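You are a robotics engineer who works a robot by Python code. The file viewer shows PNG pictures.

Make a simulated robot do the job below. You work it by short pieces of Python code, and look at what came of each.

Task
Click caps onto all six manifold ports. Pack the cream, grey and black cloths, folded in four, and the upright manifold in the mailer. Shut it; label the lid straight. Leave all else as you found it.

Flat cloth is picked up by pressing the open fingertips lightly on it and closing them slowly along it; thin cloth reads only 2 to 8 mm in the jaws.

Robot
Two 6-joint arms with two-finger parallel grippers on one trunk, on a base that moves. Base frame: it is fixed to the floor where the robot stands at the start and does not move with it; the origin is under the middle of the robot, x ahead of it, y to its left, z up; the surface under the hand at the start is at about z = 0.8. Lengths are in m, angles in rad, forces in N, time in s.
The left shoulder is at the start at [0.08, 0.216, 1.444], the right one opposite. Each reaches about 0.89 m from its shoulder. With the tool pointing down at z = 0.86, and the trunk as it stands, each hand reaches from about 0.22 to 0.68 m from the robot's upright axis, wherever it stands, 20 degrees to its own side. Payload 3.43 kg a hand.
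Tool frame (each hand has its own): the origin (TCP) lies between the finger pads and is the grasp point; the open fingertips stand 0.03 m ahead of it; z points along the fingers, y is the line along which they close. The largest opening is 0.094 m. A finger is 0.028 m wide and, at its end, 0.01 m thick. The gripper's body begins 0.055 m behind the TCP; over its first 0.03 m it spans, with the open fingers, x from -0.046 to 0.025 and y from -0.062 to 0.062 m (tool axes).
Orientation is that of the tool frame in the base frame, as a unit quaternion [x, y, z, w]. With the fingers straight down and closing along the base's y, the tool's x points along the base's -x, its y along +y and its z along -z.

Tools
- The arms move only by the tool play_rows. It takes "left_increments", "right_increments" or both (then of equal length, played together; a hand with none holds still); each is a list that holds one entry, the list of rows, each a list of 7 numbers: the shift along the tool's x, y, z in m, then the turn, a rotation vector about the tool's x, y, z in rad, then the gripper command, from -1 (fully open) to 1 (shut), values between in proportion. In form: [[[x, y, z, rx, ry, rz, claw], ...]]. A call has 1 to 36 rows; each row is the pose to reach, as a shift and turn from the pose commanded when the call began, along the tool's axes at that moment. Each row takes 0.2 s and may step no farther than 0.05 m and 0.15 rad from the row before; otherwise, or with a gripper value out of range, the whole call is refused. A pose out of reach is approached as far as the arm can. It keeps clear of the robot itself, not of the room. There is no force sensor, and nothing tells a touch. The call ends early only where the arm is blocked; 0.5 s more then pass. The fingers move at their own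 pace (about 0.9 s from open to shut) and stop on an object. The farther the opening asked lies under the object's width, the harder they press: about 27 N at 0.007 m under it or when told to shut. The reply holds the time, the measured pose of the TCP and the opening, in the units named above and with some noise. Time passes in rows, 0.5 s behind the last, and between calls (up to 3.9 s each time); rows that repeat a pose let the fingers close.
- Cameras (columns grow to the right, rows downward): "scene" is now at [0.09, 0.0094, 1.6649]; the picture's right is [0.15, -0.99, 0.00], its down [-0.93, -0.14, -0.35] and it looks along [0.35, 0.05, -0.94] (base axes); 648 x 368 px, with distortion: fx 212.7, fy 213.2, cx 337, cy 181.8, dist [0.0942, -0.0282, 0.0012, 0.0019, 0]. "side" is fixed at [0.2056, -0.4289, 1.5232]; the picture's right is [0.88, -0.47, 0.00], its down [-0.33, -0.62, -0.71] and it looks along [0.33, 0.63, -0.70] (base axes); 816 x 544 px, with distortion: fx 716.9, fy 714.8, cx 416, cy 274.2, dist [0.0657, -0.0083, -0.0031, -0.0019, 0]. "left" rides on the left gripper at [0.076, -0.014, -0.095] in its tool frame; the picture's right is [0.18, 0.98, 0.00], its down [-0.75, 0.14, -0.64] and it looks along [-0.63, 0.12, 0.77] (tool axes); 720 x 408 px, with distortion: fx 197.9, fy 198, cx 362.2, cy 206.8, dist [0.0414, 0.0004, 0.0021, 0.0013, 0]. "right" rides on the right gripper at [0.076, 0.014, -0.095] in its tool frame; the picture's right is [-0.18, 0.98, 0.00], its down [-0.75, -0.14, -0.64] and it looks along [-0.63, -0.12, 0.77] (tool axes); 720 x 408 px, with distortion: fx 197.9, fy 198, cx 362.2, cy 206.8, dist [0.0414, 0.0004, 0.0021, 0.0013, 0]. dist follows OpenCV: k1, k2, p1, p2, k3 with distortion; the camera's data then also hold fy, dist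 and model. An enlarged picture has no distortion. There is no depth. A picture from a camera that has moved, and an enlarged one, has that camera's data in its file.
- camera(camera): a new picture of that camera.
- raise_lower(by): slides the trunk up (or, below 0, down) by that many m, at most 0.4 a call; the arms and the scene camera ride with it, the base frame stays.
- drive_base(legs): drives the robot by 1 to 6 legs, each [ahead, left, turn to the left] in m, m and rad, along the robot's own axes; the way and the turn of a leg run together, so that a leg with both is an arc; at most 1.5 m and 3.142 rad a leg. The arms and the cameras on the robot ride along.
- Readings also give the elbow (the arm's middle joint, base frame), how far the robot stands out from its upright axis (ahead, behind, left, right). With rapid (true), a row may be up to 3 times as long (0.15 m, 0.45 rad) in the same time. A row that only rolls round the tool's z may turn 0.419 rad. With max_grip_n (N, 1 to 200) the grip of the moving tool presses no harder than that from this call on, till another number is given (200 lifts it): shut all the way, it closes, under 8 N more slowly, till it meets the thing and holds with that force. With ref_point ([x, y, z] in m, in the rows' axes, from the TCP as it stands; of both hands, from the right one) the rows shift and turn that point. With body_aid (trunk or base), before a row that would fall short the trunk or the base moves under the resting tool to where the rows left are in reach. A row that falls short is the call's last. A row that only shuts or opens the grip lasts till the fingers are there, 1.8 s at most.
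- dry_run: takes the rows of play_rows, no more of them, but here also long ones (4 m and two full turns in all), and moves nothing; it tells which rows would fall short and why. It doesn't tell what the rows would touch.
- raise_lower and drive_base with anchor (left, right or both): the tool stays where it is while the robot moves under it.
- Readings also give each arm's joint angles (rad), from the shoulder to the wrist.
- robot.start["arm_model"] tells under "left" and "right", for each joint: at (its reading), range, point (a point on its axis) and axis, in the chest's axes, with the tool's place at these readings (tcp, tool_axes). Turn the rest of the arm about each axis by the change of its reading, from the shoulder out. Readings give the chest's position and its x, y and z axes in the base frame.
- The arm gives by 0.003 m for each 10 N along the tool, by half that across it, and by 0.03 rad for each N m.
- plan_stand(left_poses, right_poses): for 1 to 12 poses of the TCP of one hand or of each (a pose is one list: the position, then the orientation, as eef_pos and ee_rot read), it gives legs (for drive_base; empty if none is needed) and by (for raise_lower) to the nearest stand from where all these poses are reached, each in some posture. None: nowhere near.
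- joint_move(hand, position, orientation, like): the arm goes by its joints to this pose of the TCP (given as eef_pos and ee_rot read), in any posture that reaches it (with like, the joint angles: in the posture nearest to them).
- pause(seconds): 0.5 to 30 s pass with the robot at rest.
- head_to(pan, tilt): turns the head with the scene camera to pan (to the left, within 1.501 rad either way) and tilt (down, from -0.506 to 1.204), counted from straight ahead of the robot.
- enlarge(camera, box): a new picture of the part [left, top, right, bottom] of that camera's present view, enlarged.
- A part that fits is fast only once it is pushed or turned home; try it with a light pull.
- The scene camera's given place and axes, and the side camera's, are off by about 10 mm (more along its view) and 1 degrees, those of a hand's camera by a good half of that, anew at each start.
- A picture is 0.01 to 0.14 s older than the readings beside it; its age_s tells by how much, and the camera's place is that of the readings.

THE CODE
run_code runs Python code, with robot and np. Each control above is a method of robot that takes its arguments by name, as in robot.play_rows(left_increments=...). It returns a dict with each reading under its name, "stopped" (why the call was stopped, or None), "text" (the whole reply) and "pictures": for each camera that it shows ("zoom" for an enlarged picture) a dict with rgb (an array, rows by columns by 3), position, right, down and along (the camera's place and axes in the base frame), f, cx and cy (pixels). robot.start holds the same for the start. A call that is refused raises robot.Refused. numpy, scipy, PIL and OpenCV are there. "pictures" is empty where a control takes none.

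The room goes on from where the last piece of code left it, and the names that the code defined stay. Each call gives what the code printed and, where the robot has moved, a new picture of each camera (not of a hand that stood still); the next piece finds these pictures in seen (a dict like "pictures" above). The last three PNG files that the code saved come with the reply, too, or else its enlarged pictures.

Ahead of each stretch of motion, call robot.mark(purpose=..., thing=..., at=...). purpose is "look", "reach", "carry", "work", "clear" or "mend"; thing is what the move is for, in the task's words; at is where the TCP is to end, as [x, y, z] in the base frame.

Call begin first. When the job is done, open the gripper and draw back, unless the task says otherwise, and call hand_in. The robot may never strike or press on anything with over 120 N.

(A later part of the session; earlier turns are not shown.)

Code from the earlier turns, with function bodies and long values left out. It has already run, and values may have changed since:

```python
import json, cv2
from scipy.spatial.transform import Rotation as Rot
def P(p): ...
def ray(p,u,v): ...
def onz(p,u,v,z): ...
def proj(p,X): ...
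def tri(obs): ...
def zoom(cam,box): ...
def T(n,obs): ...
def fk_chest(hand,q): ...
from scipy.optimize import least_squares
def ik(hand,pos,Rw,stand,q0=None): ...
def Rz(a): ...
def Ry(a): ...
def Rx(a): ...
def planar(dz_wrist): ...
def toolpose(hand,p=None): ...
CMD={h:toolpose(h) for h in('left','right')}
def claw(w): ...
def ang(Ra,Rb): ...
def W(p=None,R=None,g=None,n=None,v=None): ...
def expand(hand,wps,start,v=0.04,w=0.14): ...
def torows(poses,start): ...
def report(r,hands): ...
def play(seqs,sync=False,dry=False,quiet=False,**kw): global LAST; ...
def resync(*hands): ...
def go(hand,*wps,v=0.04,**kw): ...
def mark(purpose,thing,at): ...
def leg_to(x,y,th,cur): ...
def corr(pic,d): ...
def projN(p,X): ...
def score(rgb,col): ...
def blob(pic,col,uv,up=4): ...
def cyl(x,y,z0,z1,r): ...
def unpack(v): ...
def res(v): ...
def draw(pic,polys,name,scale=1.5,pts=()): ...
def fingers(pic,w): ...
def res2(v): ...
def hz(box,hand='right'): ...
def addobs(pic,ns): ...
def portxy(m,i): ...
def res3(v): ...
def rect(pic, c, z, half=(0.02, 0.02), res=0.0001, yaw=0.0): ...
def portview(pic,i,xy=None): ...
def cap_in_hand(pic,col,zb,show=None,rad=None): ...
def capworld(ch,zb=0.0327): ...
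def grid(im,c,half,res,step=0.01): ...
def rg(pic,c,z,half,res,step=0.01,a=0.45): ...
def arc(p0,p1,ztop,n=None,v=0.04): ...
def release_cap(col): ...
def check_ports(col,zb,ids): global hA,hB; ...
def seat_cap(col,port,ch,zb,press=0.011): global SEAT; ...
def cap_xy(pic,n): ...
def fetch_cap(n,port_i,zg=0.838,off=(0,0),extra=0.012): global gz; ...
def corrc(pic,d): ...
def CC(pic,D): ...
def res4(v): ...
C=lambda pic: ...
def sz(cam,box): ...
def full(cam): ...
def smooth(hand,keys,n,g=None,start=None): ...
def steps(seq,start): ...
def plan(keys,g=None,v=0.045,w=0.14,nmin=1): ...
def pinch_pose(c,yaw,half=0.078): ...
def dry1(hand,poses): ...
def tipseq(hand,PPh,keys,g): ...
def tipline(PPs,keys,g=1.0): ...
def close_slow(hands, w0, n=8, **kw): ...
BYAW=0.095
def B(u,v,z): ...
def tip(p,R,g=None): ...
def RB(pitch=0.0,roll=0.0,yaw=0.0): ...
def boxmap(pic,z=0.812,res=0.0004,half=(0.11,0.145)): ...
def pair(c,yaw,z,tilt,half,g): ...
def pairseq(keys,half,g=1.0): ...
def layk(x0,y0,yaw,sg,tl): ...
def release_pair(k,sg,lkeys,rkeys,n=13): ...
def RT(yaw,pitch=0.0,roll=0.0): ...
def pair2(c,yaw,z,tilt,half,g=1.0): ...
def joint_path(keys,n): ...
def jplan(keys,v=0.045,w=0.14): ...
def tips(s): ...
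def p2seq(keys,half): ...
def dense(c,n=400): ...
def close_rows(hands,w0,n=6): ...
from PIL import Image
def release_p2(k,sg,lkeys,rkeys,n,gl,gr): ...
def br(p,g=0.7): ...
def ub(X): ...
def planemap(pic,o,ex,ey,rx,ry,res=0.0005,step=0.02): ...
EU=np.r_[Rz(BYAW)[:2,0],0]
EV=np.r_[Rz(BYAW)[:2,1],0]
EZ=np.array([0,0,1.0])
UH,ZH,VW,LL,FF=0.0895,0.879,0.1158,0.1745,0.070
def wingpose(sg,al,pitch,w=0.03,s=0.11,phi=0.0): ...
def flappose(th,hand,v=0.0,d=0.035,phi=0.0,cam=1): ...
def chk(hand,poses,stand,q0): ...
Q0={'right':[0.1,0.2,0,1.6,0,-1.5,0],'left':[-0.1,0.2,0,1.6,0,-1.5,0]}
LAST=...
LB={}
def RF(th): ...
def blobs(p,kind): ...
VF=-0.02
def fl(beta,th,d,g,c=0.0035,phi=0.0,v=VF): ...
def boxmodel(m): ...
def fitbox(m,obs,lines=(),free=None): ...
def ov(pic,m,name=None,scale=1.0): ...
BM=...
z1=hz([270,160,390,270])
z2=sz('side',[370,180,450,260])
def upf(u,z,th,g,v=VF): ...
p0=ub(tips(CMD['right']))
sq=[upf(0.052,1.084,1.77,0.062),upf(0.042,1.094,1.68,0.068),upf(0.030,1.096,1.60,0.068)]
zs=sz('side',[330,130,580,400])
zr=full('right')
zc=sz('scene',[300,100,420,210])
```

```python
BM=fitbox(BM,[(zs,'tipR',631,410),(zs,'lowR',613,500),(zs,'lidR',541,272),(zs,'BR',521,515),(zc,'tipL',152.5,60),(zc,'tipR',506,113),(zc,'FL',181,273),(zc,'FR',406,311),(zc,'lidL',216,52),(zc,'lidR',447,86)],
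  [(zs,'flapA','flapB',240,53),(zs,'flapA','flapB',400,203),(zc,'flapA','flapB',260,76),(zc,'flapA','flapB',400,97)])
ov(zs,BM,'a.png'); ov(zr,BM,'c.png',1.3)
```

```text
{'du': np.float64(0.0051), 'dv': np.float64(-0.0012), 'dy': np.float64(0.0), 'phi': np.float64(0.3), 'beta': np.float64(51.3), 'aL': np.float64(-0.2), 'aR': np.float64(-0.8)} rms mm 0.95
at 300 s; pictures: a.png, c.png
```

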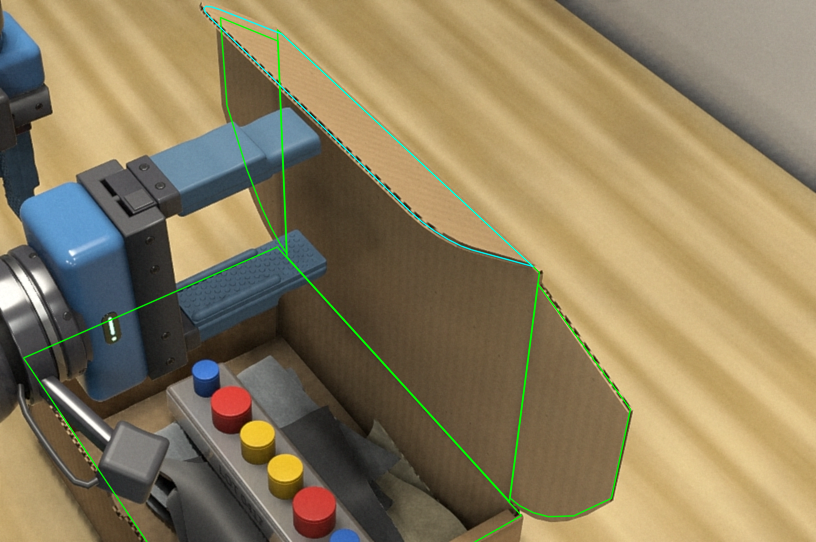

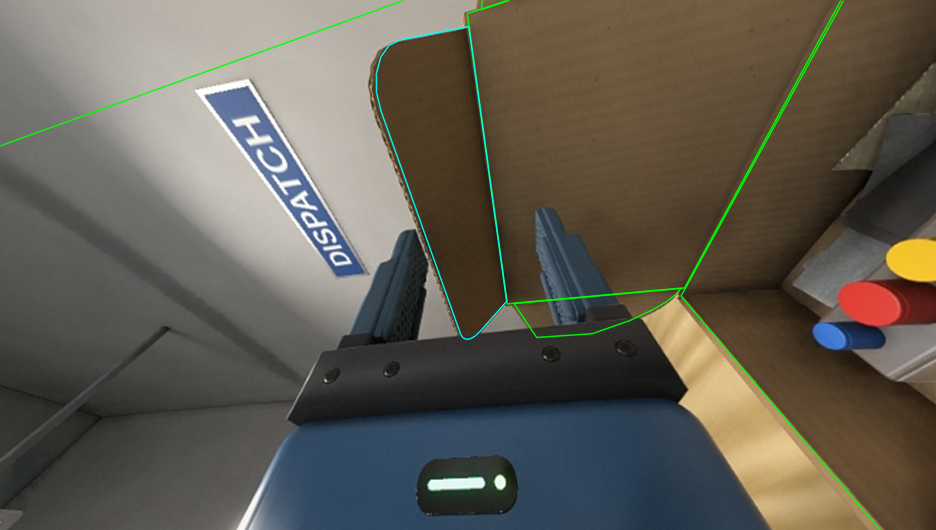

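```python
DU,DV=0.0051,-0.0012
def B2(u,v,z): return B(u+DU,v+DV,z)
def wp(sg,al,ga,g,phi=0.0,w=0.040,s=0.12,p0=0.70,c=0.0035,back=0.0):
    """fork on a wing: al wing angle, ga tool angle; the inner fingertip lies c off the wing's mid-plane"""
    Rl=Rot.from_rotvec(-phi*EV).as_matrix()
    d=lambda a: sg*EV*np.cos(a)-EU*np.sin(a); nout=lambda a: sg*EV*np.sin(a)+EU*np.cos(a)
    wi=w-0.011
    P=sg*VW*EV+s*EZ+wi*d(al)-c*nout(al)+0.011*d(ga)+nout(ga)*g/2
    R=RB(p0,0,-sg*(np.pi/2-ga)); P=P-back*R[:,2]
    return tip(B2(UH,0,ZH)+Rl@P,Rl@R,claw(g))
A1=np.radians(97); PH=np.radians(52)
for back in (0.474,0.55,0.58,0.62):
    st=(*B(-back,0,0)[:2],BYAW,1.4445); print('--',back)
    ps=[wp(-1,0,0.5,0.04,c=0.011,back=0.05),wp(-1,0,0.5,0.04,c=0.011),wp(-1,0.8,0.8,0.007),wp(-1,A1,A1,0.007),wp(-1,A1,A1,0.007,PH/2),wp(-1,A1,A1,0.007,PH),wp(-1,A1,A1,0.007,PH,back=0.06)]
    for q,e,pts in chk('right',ps,st,Q0['right']): print(round(e,3),np.round(q,2),ub(pts[3]),ub(pts[5]))
```

```text
-- 0.474
0.0 [ 0.27  0.23  0.    1.83  0.7  -1.8  -1.08] [-0.2793 -0.2473  1.1005] [ 0.0078 -0.3264  1.217 ]
0.0 [ 0.2   0.22  0.    1.72  0.67 -1.66 -1.11] [-0.2806 -0.2381  1.0993] [ 0.0233 -0.2981  1.1787]
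0.0 [ 0.1   0.03  0.    1.96  0.52 -1.5  -0.77] [-0.3465 -0.2204  1.0836] [-0.0427 -0.2503  1.1787]
0.0 [-0.39 -0.05  0.    2.05 -0.33 -1.37  0.47] [-0.3772 -0.2087  1.0809] [-0.0953 -0.0936  1.1788]
0.0 [-0.58 -0.37  0.    1.97 -0.92 -0.79  1.12] [-0.4741 -0.268   1.0931] [-0.2075 -0.0936  1.0652]
0.0 [-0.73 -0.33  0.    1.44 -2.01 -0.93  2.3 ] [-0.4568 -0.2721  1.0902] [-0.2585 -0.0936  0.9138]
0.0 [-1.03 -0.41  0.    1.48 -1.84 -1.19  2.23] [-0.4518 -0.312   1.0981] [-0.3183 -0.0889  0.9118]
-- 0.55
0.0 [ 0.23  0.42  0.    1.54  0.68 -1.7  -1.11] [-0.2919 -0.257   1.1297] [ 0.0078 -0.3264  1.217 ]
0.0 [ 0.17  0.43  0.    1.41  0.65 -1.57 -1.15] [-0.2885 -0.246   1.1304] [ 0.0233 -0.2981  1.1787]
0.0 [ 0.08  0.23  0.    1.7   0.51 -1.45 -0.79] [-0.3517 -0.2253  1.1004] [-0.0427 -0.2503  1.1787]
0.0 [-0.31  0.14  0.    1.83 -0.28 -1.32  0.41] [-0.3877 -0.1888  1.0909] [-0.0953 -0.0936  1.1788]
0.0 [-0.43 -0.18  0.    1.82 -0.78 -0.7   0.94] [-0.4971 -0.2282  1.0816] [-0.2075 -0.0936  1.0652]
0.0 [-0.52 -0.18  0.    1.31 -2.16 -0.75  2.38] [-0.4944 -0.2297  1.0815] [-0.2585 -0.0936  0.9138]
0.0 [-0.7  -0.29  0.    1.4  -2.03 -0.9   2.31] [-0.5236 -0.2604  1.0871] [-0.3183 -0.0889  0.9118]
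-- 0.58
0.0 [ 0.21  0.51  0.    1.4   0.67 -1.66 -1.14] [-0.2968 -0.26    1.1458] [ 0.0078 -0.3264  1.217 ]
0.0 [ 0.16  0.52  0.    1.26  0.65 -1.52 -1.17] [-0.2912 -0.2486  1.1482] [ 0.0233 -0.2981  1.1787]
0.0 [ 0.08  0.31  0.    1.59  0.51 -1.41 -0.8 ] [-0.3544 -0.2267  1.1111] [-0.0427 -0.2503  1.1787]
0.0 [-0.29  0.21  0.    1.73 -0.27 -1.29  0.4 ] [-0.3917 -0.183   1.0985] [-0.0953 -0.0936  1.1788]
0.0 [-0.4  -0.11  0.    1.75 -0.74 -0.68  0.89] [-0.5023 -0.2166  1.0804] [-0.2075 -0.0936  1.0652]
0.0 [-0.47 -0.11  0.    1.25 -2.21 -0.71  2.42] [-0.5022 -0.2167  1.0804] [-0.2585 -0.0936  0.9138]
0.0 [-0.61 -0.23  0.    1.35 -2.09 -0.82  2.34] [-0.5396 -0.2432  1.0836] [-0.3183 -0.0889  0.9118]
-- 0.62
0.0 [ 0.2   0.63  0.    1.2   0.66 -1.58 -1.18] [-0.3026 -0.2637  1.1728] [ 0.0078 -0.3264  1.217 ]
0.0 [ 0.15  0.65  0.    1.03  0.66 -1.43 -1.22] [-0.2932 -0.2518  1.1795] [ 0.0233 -0.2981  1.1787]
0.0 [ 0.07  0.42  0.    1.42  0.51 -1.36 -0.82] [-0.3579 -0.2284  1.1296] [-0.0427 -0.2503  1.1787]
0.0 [-0.27  0.32  0.    1.58 -0.26 -1.25  0.39] [-0.397  -0.1764  1.1121] [-0.0953 -0.0936  1.1788]
0.0 [-0.35 -0.01  0.    1.64 -0.7  -0.64  0.84] [-0.5073 -0.2036  1.0821] [-0.2075 -0.0936  1.0652]
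0.0 [-0.41 -0.01  0.    1.14 -2.28 -0.67  2.48] [-0.5081 -0.2017  1.0821] [-0.2585 -0.0936  0.9138]
0.0 [-0.52 -0.15  0.    1.28 -2.17 -0.75  2.39] [-0.5541 -0.2236  1.0807] [-0.3183 -0.0889  0.9118]
at 300 s; pictures: none, as the robot has not moved
```

```python
zl=full('left'); bx,by,th=LAST['robot x, y, heading']
t=np.linspace(0,2*np.pi,60); circ=lambda c,r,z: np.c_[c[0]+r*np.cos(t),c[1]+r*np.sin(t),np.full(60,z)]
draw(C(zl),[(circ(B(-0.6,0,0),0.42,0.0),(255,255,0))],'a.png',2.0)
```

```text
at 300 s; pictures: a.png
```

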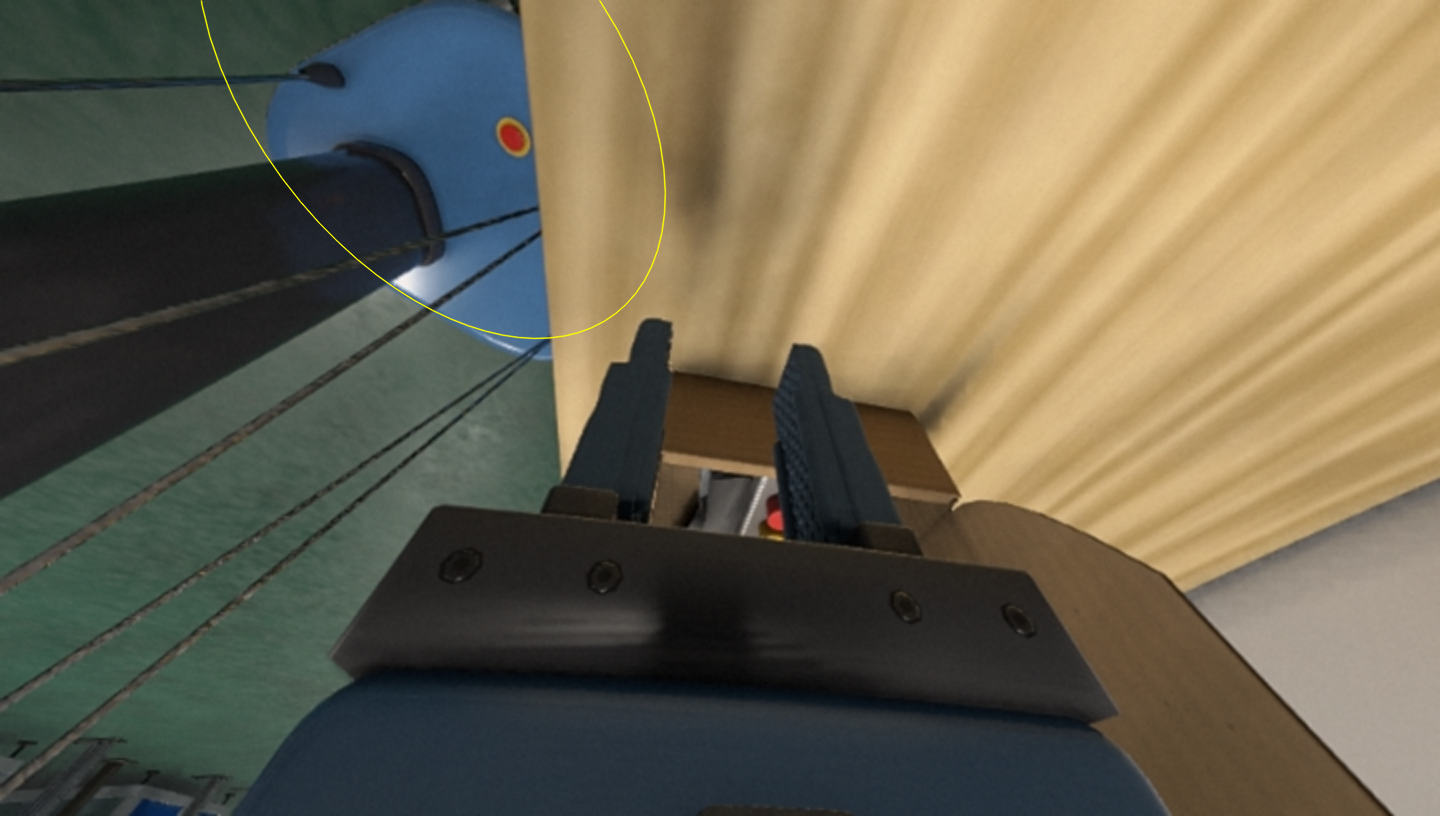

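```python
w0=wp(-1,0,0.5,0.04,c=0.011)
mark('reach','mailer wings',w0[0])
leg=leg_to(*B(-0.597,0,0)[:2],BYAW,LAST['robot x, y, heading']); print(leg)
r=robot.drive_base(legs=[leg]); LAST=r; print(r['text']); resync('left','right')
print(ub(tips(CMD['left'])),ub(tips(CMD['right'])))
```

```text
[-0.12291740732659158, -0.00038841256708869277, -0.0030000000000000027]
t: 301.4
left_eef_pos: [0.1959, 0.2478, 0.9409]
left_ee_rot: [0.667, 0.745, -0.001, -0.001]
left_gripper_width: 0.0403
left_joint angles: [-0.019, -0.056, 0.0, 1.948, 0.0, -1.895, -1.541]
left_elbow: [-0.115, 0.223, 1.081]
right_eef_pos: [0.2833, 0.0256, 1.0618]
right_ee_rot: [-0.514, 0.468, -0.484, 0.532]
right_gripper_width: 0.068
right_joint angles: [-0.805, -0.227, 0.0, 1.827, -1.588, -0.808, -0.009]
right_elbow: [-0.117, -0.243, 1.083]
trunk travel left (down, up): [-0.776, 0.064]
robot x, y, heading: [-0.189, -0.0004, 0.103]
stands out: [0.5, 0.36, 0.34, 0.34]
chest position: [-0.1907, -0.0008, 1.4445]
chest axes: [[0.9952, 0.0979, 0.0007], [-0.0979, 0.9952, 0.0001], [-0.0007, -0.0002, 1.0]]
head pan, tilt: [0.155, 1.211]
[-0.1933  0.2071  0.9106] [-0.0962 -0.022   1.0634]
at 301 s; pictures: scene, right, left, side
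```

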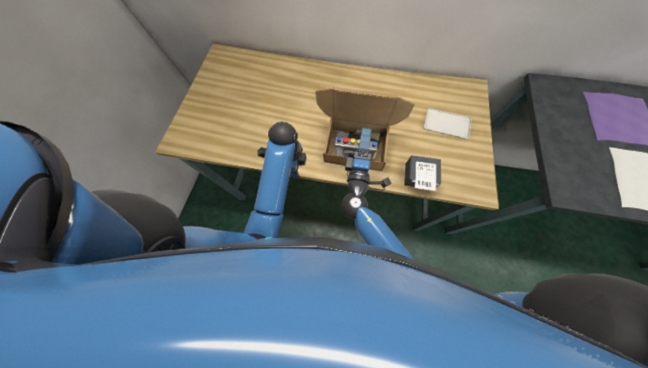

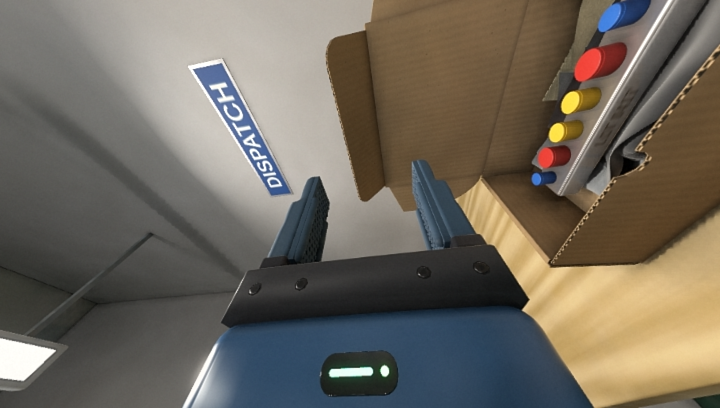

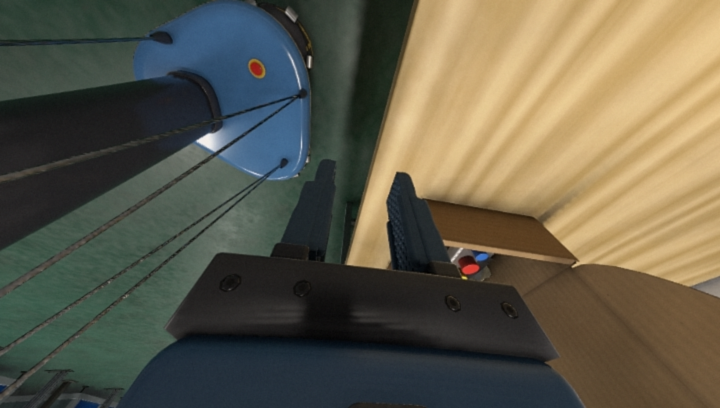

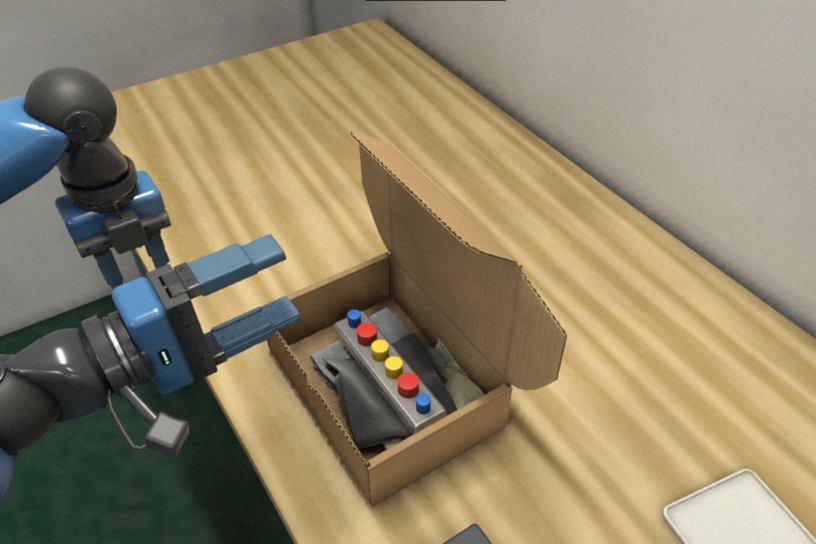

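```python
from matplotlib.path import Path as MPath
```

```text
Traceback (most recent call last):
  File "code136", line 2, in <module>
    from matplotlib.path import Path as MPath
ModuleNotFoundError: No module named 'matplotlib'
at 301 s; pictures: none, as the robot has not moved
```

```python
def samp(poly,st=0.004):
    poly=np.array(poly); o=poly[0]; U_,S_,Vt=np.linalg.svd(poly-poly.mean(0)); ax=Vt[:2]; q=(poly-o)@ax.T
    g=np.stack(np.meshgrid(np.arange(q[:,0].min(),q[:,0].max(),st),np.arange(q[:,1].min(),q[:,1].max(),st)),-1).reshape(-1,2)
    cn=(q*1000).astype(np.float32); ins=np.array([cv2.pointPolygonTest(cn,(float(a*1000),float(b_*1000)),False)>=0 for a,b_ in g])
    ed=np.vstack([np.linspace(poly[i],poly[(i+1)%len(poly)],max(2,int(np.linalg.norm(poly[i]-poly[(i+1)%len(poly)])/0.002))) for i in range(len(poly))])
    return np.vstack([o+g[ins]@ax,ed])
_SC={}
def boxcloud(m):
    key=tuple(round(float(m[k]),4) for k in sorted(m))
    if key in _SC: return _SC[key]
    pts,out=boxmodel(m); cl={k:samp(out[k],0.006) for k in('lid','wL','wR','flap')}
    cl['walls']=np.vstack([samp([pts[a],pts[b_],pts[b_+'b'],pts[a+'b']],0.008) for a,b_ in(('FL','FR'),('FR','BR'),('BR','BL'),('BL','FL'))])
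    _SC[key]=cl; return cl
DISP=np.vstack([samp([B(-0.139,-0.24,0.872),B(-0.139,-0.342,0.872),B(-0.03,-0.342,0.872),B(-0.03,-0.24,0.872)],0.006),samp([B(-0.139,-0.24,0.872),B(-0.139,-0.342,0.872),B(-0.139,-0.342,0.8),B(-0.139,-0.24,0.8)],0.006)])
LABC=samp([LB['TL'],LB['TR'],LB['BR'],LB['BL']],0.005)
TABC=samp([B(-0.172,0.5,0.8),B(-0.172,-0.55,0.8),B(0.2,-0.55,0.8),B(0.2,0.5,0.8)],0.012)
def gboxes(hand,g):
    sy=0.014 if hand=='right' else -0.014; L={}
    for nm,s_ in(('f+',1),('f-',-1)):
        L[nm]=((0,s_*(g/2+0.0055),0.0175),(0.014,0.0055,0.0125)); L[nm+'u']=((0,s_*(g/2+0.0085),-0.025),(0.014,0.0085,0.03))
    L['hous']=((0,0,-0.0825),(0.025,0.062,0.0275)); L['blk']=((-0.0375,0,-0.0875),(0.0125,0.022,0.0225)); L['wrist']=((0,0,-0.18),(0.045,0.045,0.07)); L['cam']=((0.083,sy,-0.103),(0.021,0.019,0.021))
    return L
def clear(hand,row,cl,skip=()):
    p,R,gc=row; g=(1-gc)/2*0.094; best={}
    for k,X in cl.items():
        Y=(X-p)@R
        for nm,(c,h) in gboxes(hand,g).items():
            if (k,nm[0]) in skip: continue
            q=np.abs(Y-c)-h; d=np.linalg.norm(np.maximum(q,0),axis=1)+np.minimum(q.max(1),0); best[(k,nm)]=d.min()
    k=min(best,key=best.get); return round(float(best[k])*1000,1),k
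def scene_cl(m): return dict(boxcloud(m),disp=DISP,label=LABC,table=TABC)
SG={'left':1,'right':-1}
appr={h:[wp(SG[h],0,0.5,0.04,c=0.011,back=bk)[:2] for bk in (0.07,0.035,0.0)] for h in SG}
mid={'right':tip(B(-0.01,-0.16,1.075),Rot.from_matrix(np.array([CMD['right'][1],appr['right'][0][1]])).mean(weights=[0.35,0.65]).as_matrix()),
     'left':tip(B(-0.06,0.21,1.02),Rot.from_matrix(np.array([CMD['left'][1],appr['left'][0][1]])).mean(weights=[0.35,0.65]).as_matrix())}
sqA=plan({h:[mid[h]]+appr[h] for h in SG},g={h:claw(0.04) for h in SG},v=0.04)
for h in SG: print(h,[clear(h,r_,scene_cl(BM)) for r_ in sqA[h]])
fold=[(0.05,0.53,0.030),(0.22,0.58,0.023),(0.45,0.66,0.016),(0.68,0.76,0.0105),(0.88,0.88,0.007)]+[(a,a,0.007) for a in np.linspace(0.88,A1,8)[1:]]
sqB={h:[wp(SG[h],a,ga,g) for a,ga,g in fold] for h in SG}
for h in SG: print(h,[clear(h,r_,scene_cl(dict(BM,aL=f[0],aR=f[0])),skip=(('wL','f'),('wR','f'))) for r_,f in zip(sqB[h],fold)])
phs=np.linspace(0,PH,9)[1:]
sqC={h:[wp(SG[h],A1,A1,0.004,ph,c=0.002) for ph in phs] for h in SG}
for h in SG: print(h,[clear(h,r_,scene_cl(dict(BM,aL=A1,aR=A1,phi=ph)),skip=(('wL','f'),('wR','f'))) for r_,ph in zip(sqC[h],phs)])
rr=play({h:sqA[h]+sqB[h]+sqC[h] for h in SG},dry=True)
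```

```text
left [(107.6, ('walls', 'f+')), (110.6, ('walls', 'f+')), (118.0, ('walls', 'f+')), (128.9, ('walls', 'f+')), (140.4, ('walls', 'f+')), (148.1, ('walls', 'f-')), (133.8, ('wL', 'f+')), (111.9, ('wL', 'f+')), (86.4, ('wL', 'f+')), (62.2, ('wL', 'f+')), (46.9, ('wL', 'f+')), (42.6, ('wL', 'f+')), (36.8, ('wL', 'f+')), (12.8, ('wL', 'f+')), (12.1, ('wL', 'f+')), (11.0, ('wL', 'f-'))]
right [(132.2, ('flap', 'f-')), (123.7, ('flap', 'f-')), (113.1, ('flap', 'f-')), (101.6, ('flap', 'f-')), (89.2, ('flap', 'f-')), (77.4, ('flap', 'f-')), (68.5, ('flap', 'f-')), (63.1, ('flap', 'f-')), (61.9, ('flap', 'f-')), (63.9, ('flap', 'f-')), (68.3, ('flap', 'f+')), (58.6, ('wR', 'f-')), (47.3, ('wR', 'f-')), (28.7, ('wR', 'f-')), (11.3, ('wR', 'f-')), (11.3, ('wR', 'f-'))]
left [(27.3, ('lid', 'f-')), (28.3, ('lid', 'f-')), (29.0, ('lid', 'f-')), (29.0, ('lid', 'f-')), (28.9, ('lid', 'f-')), (28.9, ('lid', 'f-')), (27.4, ('flap', 'blk')), (22.3, ('flap', 'blk')), (18.0, ('flap', 'blk')), (13.6, ('flap', 'blk')), (10.4, ('flap', 'blk')), (7.9, ('flap', 'blk'))]
right [(27.3, ('lid', 'f+')), (28.3, ('lid', 'f+')), (29.0, ('lid', 'f+')), (29.0, ('lid', 'f+')), (29.0, ('lid', 'f+')), (28.9, ('lid', 'f+')), (27.4, ('flap', 'blk')), (22.3, ('flap', 'blk')), (18.0, ('flap', 'blk')), (13.6, ('flap', 'blk')), (10.5, ('flap', 'blk')), (7.9, ('flap', 'blk'))]
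left [(8.4, ('flap', 'blk')), (8.4, ('flap', 'blk')), (8.4, ('flap', 'blk')), (8.4, ('flap', 'blk')), (8.4, ('flap', 'blk')), (8.4, ('flap', 'blk')), (8.3, ('flap', 'blk')), (8.4, ('flap', 'blk'))]
right [(8.4, ('flap', 'blk')), (8.4, ('flap', 'blk')), (8.4, ('flap', 'blk')), (8.4, ('flap', 'blk')), (8.4, ('flap', 'blk')), (8.4, ('flap', 'blk')), (8.4, ('flap', 'blk')), (8.4, ('flap', 'blk'))]
dry 36 every row is in reach
at 301 s; pictures: scene, side
```

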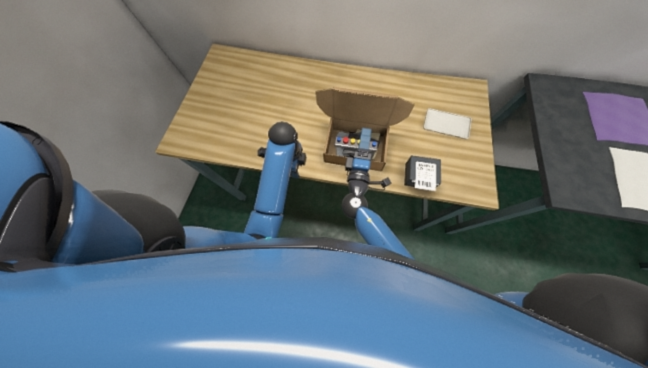

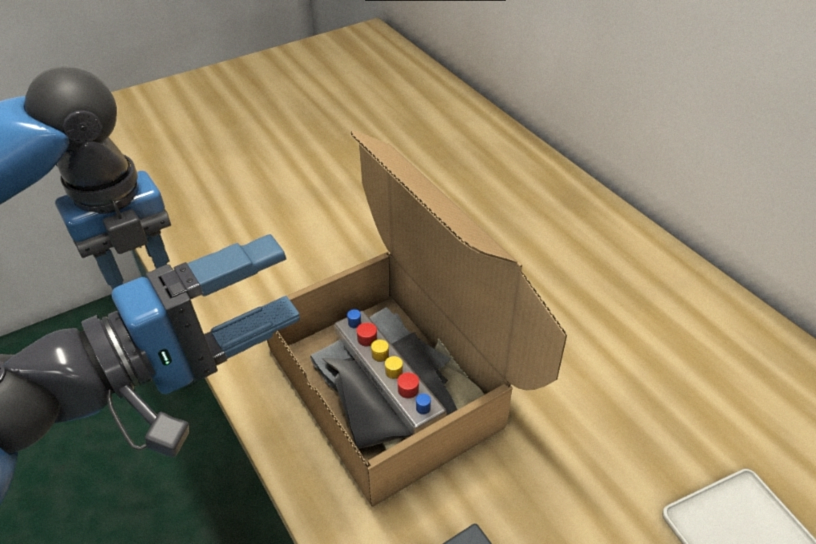

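```python
mark('reach','mailer wings',sqA['right'][-1][0])
r=play({h:list(sqA[h]) for h in SG})
zl=hz([260,100,460,280],'left'); zr=hz([260,100,460,280],'right')
```

```text
left at [0.4767 0.2479 1.0213] err mm [ 0.1  1.2 -0.6] rot err [-0.001  -0.0028 -0.0002] w 0.0403 q [0.152, 0.585, 0.0, 1.15, 0.656, -1.478, -1.201]
right at [ 0.512  -0.113   1.0207] err mm [ 1.1  0.8 -1.2] rot err [-0.0008  0.0003 -0.0004] w 0.0401 q [0.147, 0.579, 0.0, 1.159, 0.651, -1.477, -1.19]
t 306.1 stopped None chest [-0.189, -0.0005, 1.4445] base [-0.1885, -0.0004, 0.103]
at 306 s; pictures: scene, right, left, side, 714_zoom.png, 715_zoom.png
```

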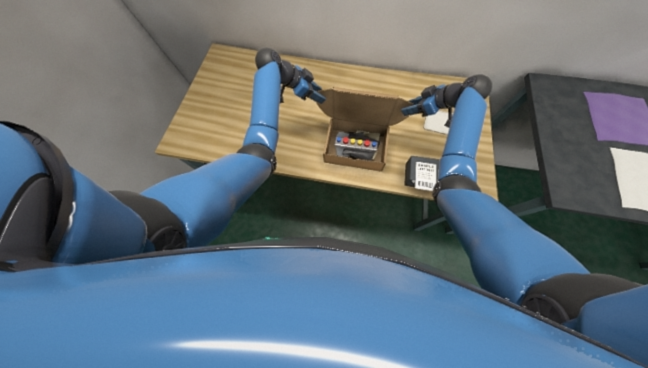

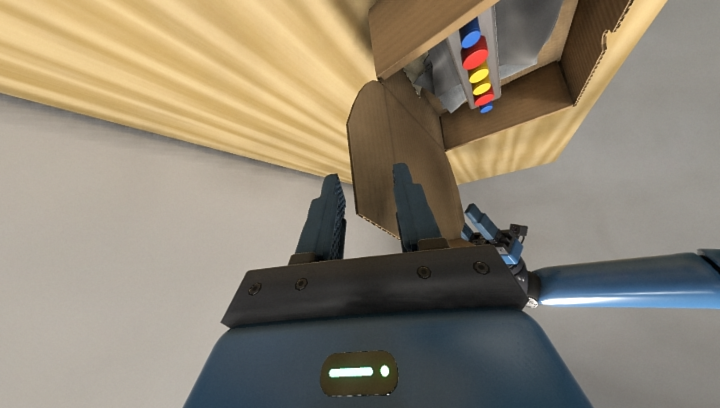

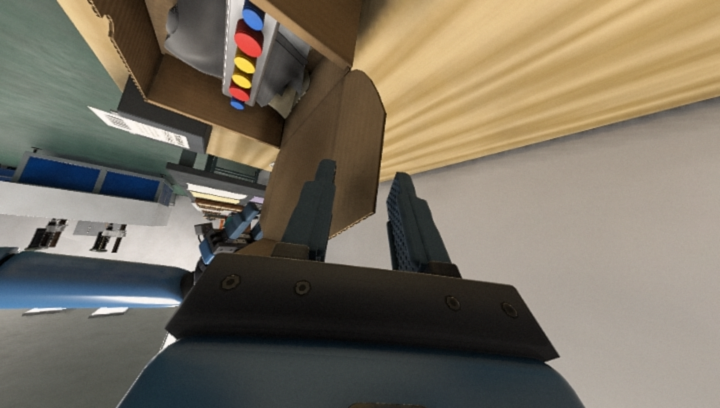

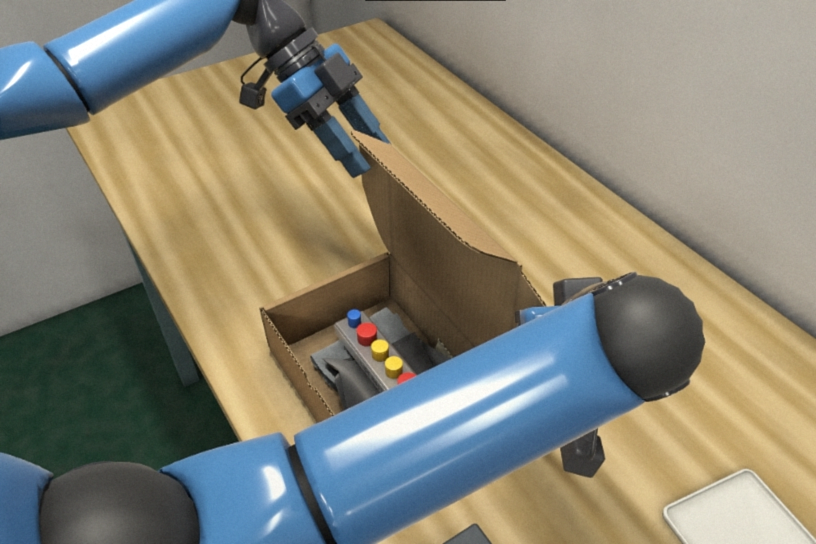

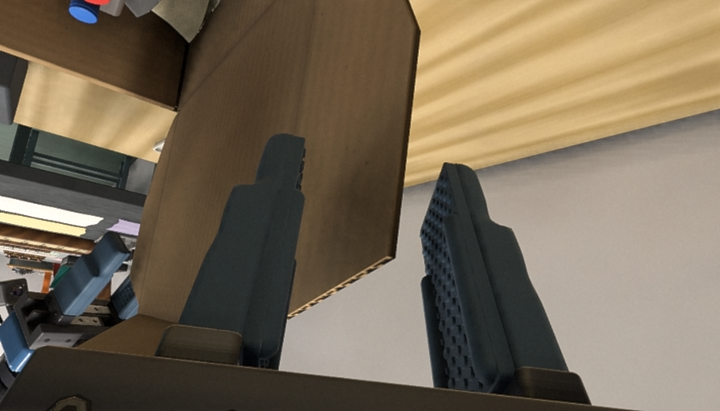

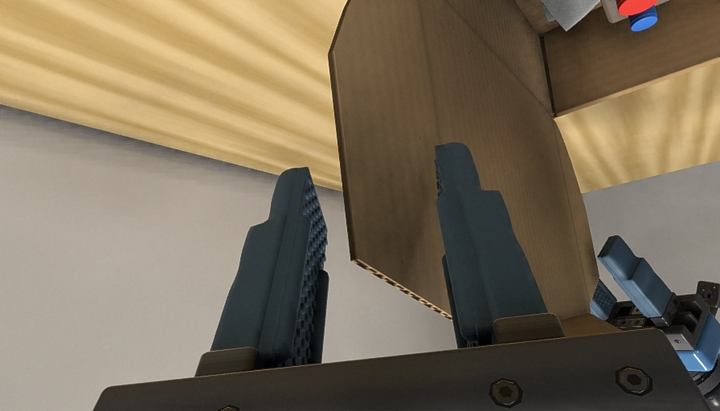

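```python
fl_=full('left'); fr_=full('right'); zc=sz('scene',[305,80,425,180])
BM2=fitbox(BM,[(zl,'tipL',394,259),(zl,'lowL',417,30),(zr,'tipR',353,261),(zr,'lowR',330,53),(zr,'BL',555,119),(zl,'BR',178,110)],free=['du','dv','dy','phi','aL','aR'])
Image.fromarray(np.vstack([ov(fl_,BM,None,1.4),ov(fr_,BM,None,1.4)])).save('a.png'); ov(zc,BM,'b.png',1.5)
```

```text
{'du': np.float64(0.0036), 'dv': np.float64(-0.0005), 'dy': np.float64(0.1), 'phi': np.float64(-0.8), 'beta': np.float64(51.3), 'aL': np.float64(1.2), 'aR': np.float64(-0.1)} rms mm 0.99
at 306 s; pictures: a.png, b.png
```

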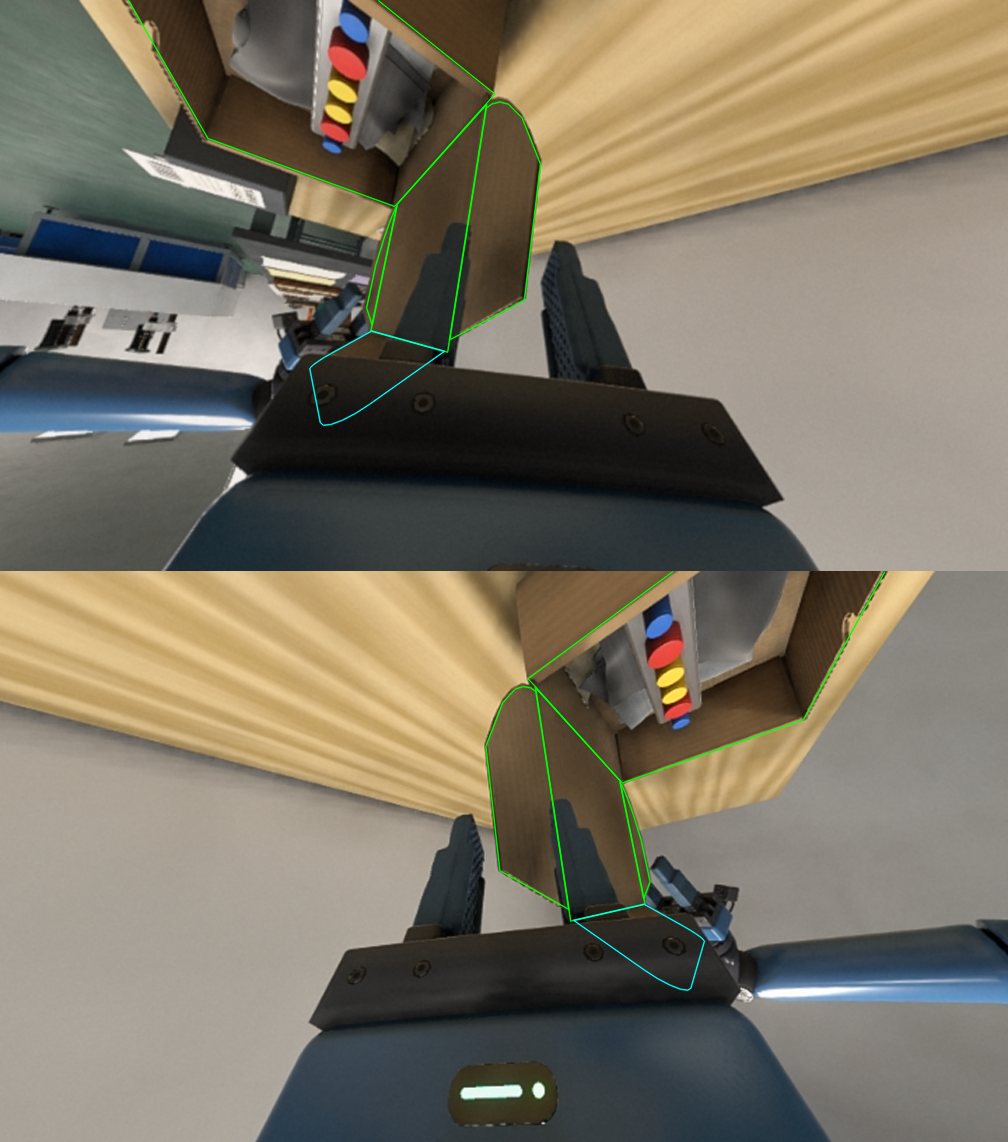

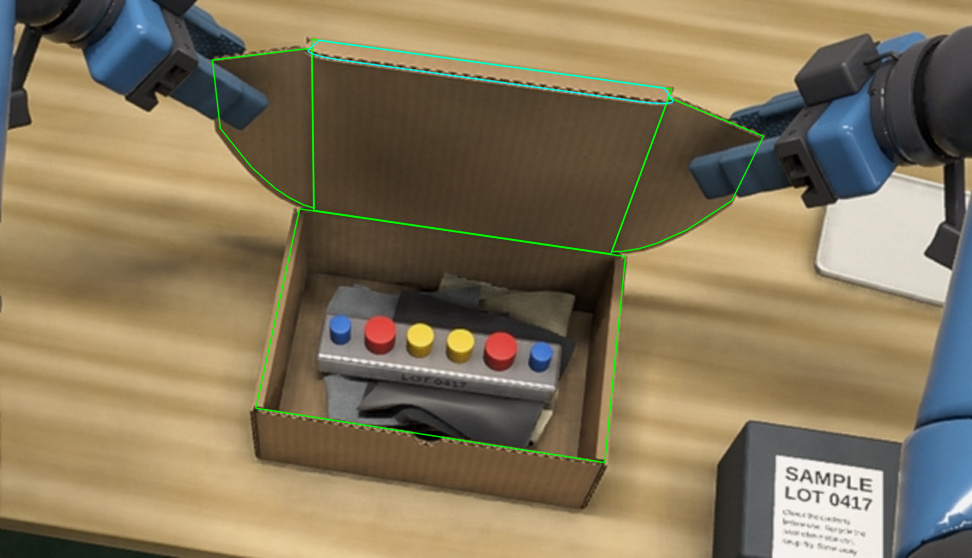

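```python
DU,DV=0.0046,-0.001
sqB={h:[wp(SG[h],a,ga,g) for a,ga,g in fold] for h in SG}
mark('work','mailer wings',sqB['right'][-1][0])
r=play({h:list(sqB[h]) for h in SG})
zc=sz('scene',[305,80,425,180]); zl=hz([260,40,480,260],'left'); zr=hz([240,40,460,260],'right')
```

```text
left at [0.4325 0.1708 1.0225] err mm [0.3 1.  0.6] rot err [-0.0006  0.0012  0.002 ] w 0.0076 q [-0.278, 0.267, 0.0, 1.658, -0.264, -1.276, 0.391]
right at [ 0.454  -0.0465  1.0223] err mm [ 1.2 -0.2  0.3] rot err [-0.0005  0.0021 -0.0004] w 0.0076 q [-0.283, 0.265, 0.0, 1.656, -0.271, -1.276, 0.4]
t 308.9 stopped None chest [-0.1891, -0.0006, 1.4445] base [-0.1885, -0.0004, 0.103]
at 309 s; pictures: scene, right, left, side, 723_zoom.png, 724_zoom.png, 725_zoom.png
```

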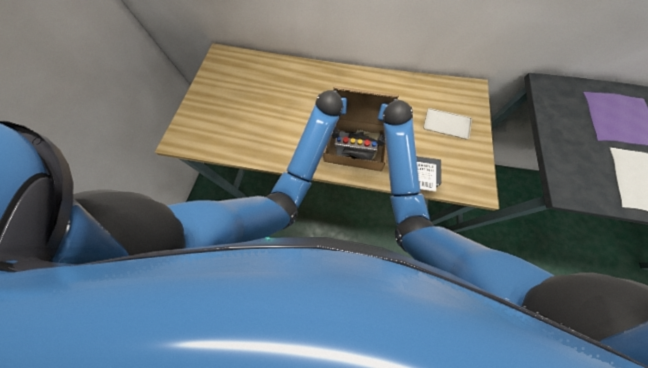

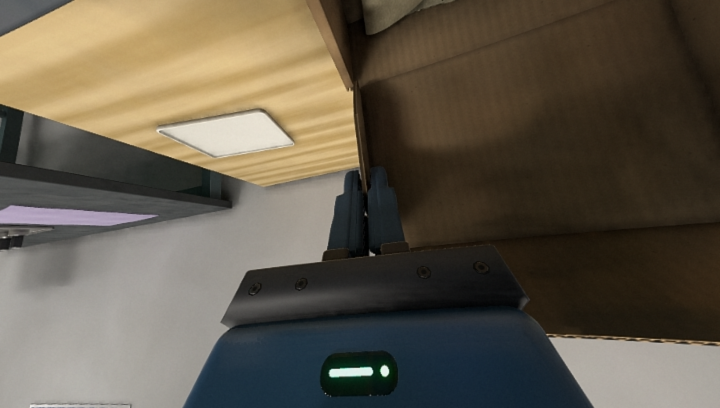

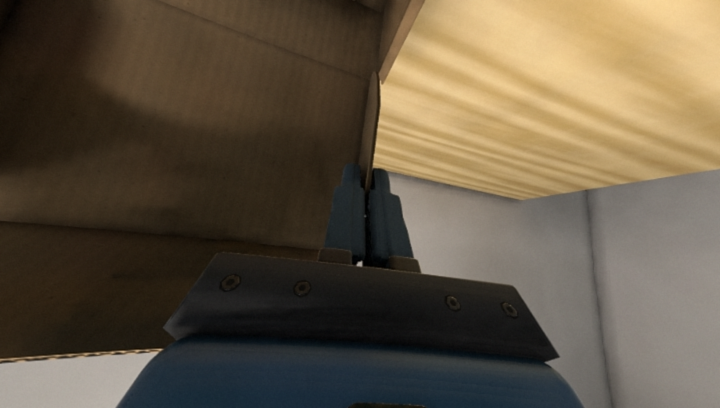

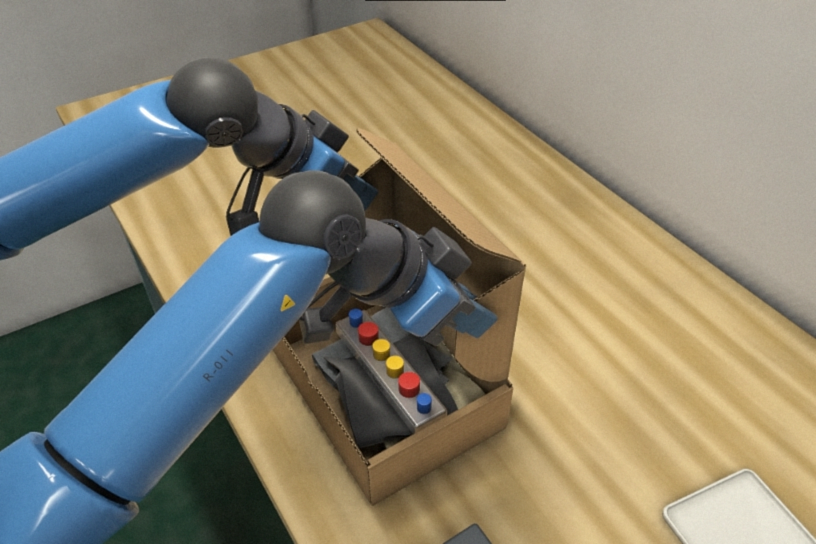

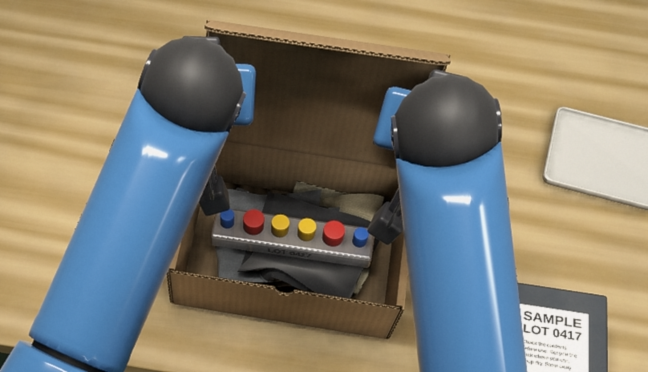

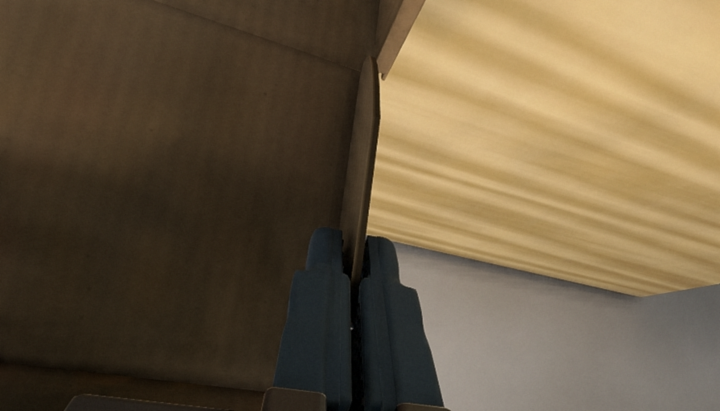

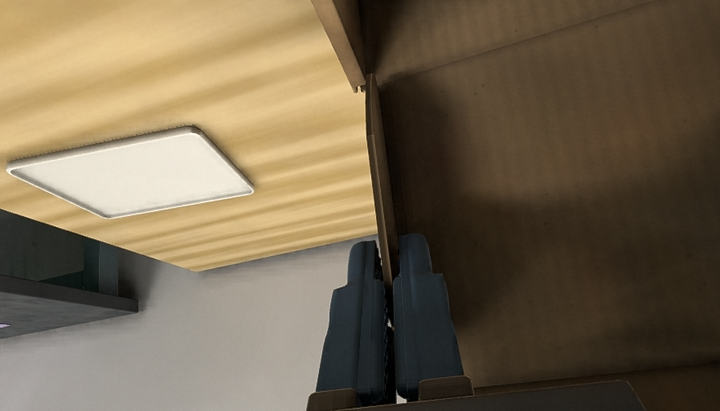

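```python
def wq(sg,ph,g=1.0,back=0.0,al=None):
    p,R,_=wp(sg,al or A1,al or A1,0.007,ph,back=back); return (p,R,g)
mark('work','mailer lid',wq(-1,PH)[0])
r=play({h:[wq(SG[h],0.0)] for h in SG},max_grip_n=10)
if min(r['left_gripper_width'],r['right_gripper_width'])<0.005:
    r=play({h:[wq(SG[h],ph) for ph in np.radians([4,10,17,24,30,35,39])] for h in SG})
zc=sz('scene',[305,100,425,200]); zl=hz([260,40,480,260],'left'); zr=hz([240,40,460,260],'right')
```

```text
left at [0.4323 0.1706 1.0224] err mm [0.  0.8 0.5] rot err [ 0.0017 -0.0006  0.0001] w 0.0065 q [-0.278, 0.267, 0.0, 1.656, -0.265, -1.272, 0.389]
right at [ 0.4536 -0.0465  1.0222] err mm [ 0.7 -0.2  0.3] rot err [ 0.0001 -0.     -0.0008] w 0.0069 q [-0.283, 0.265, 0.0, 1.655, -0.272, -1.272, 0.401]
t 310.5 stopped None chest [-0.1897, -0.0008, 1.4445] base [-0.1885, -0.0004, 0.103]
at 311 s; pictures: scene, side, 730_zoom.png, 731_zoom.png, 732_zoom.png
```

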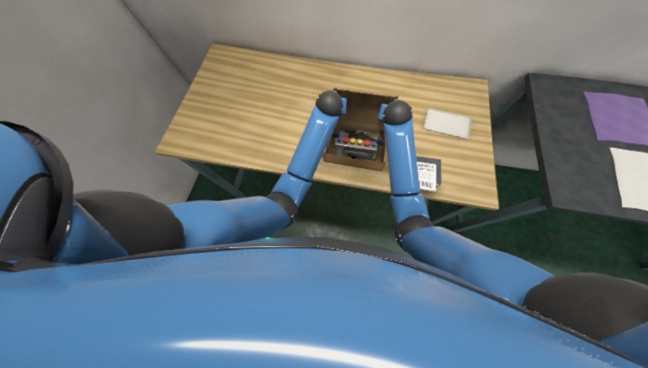

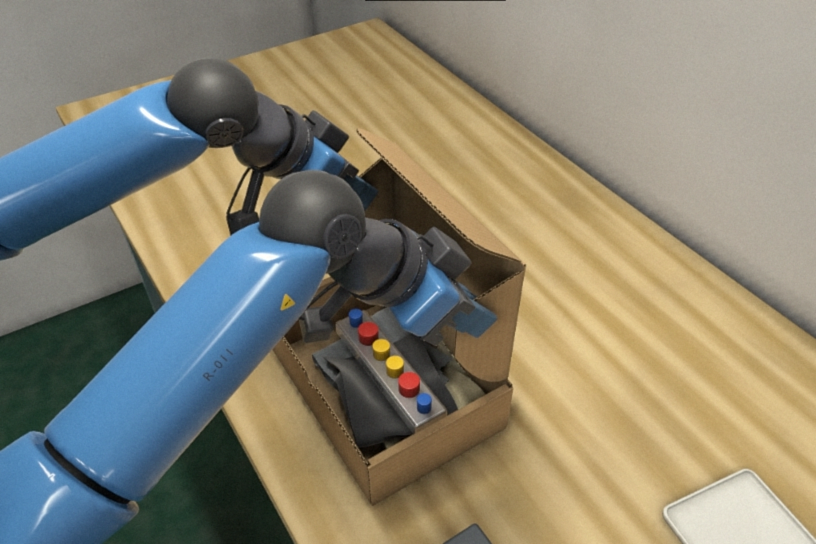

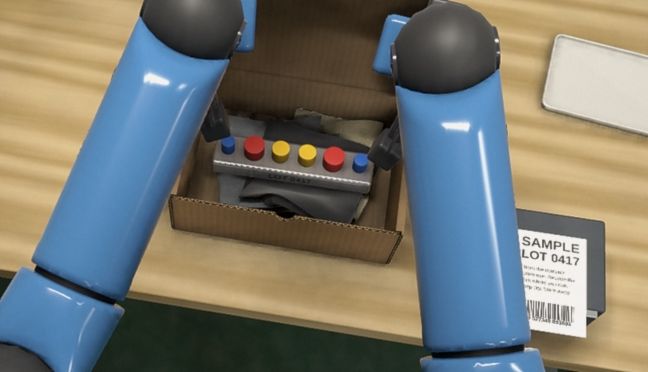

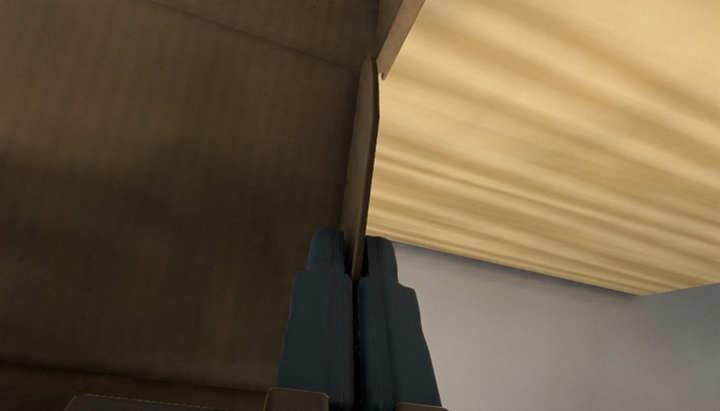

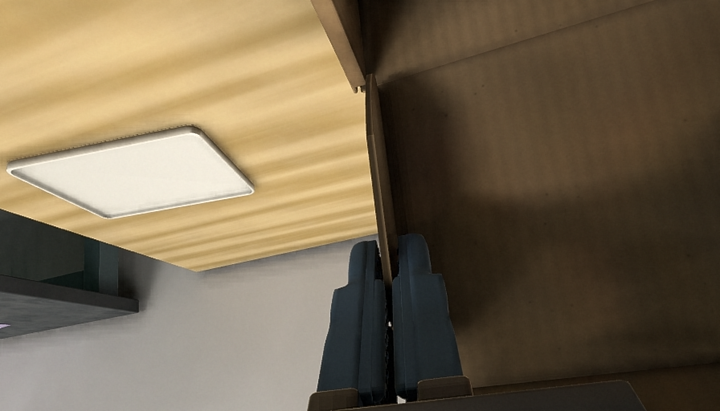

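```python
r=play({h:[wq(SG[h],ph) for ph in np.radians([4,10,17,24,30,35,39])] for h in SG})
zc=sz('scene',[305,100,425,200]); zl=hz([260,40,480,260],'left'); zr=hz([240,40,460,260],'right')
```

```text
left at [0.3551 0.1643 0.953 ] err mm [-0.6  1.8 -0.1] rot err [ 0.0046 -0.0025 -0.0016] w 0.0065 q [-0.405, -0.113, 0.0, 1.52, -1.473, -0.475, 1.635]
right at [ 0.377  -0.0531  0.9536] err mm [0.7 0.5 0.5] rot err [-0.0012 -0.0049 -0.0027] w 0.0071 q [-0.422, -0.108, 0.0, 1.513, -1.482, -0.501, 1.649]
t 312.4 stopped None chest [-0.19, -0.0005, 1.4446] base [-0.1885, -0.0003, 0.103]
at 312 s; pictures: scene, right, left, side, 737_zoom.png, 738_zoom.png, 739_zoom.png
```

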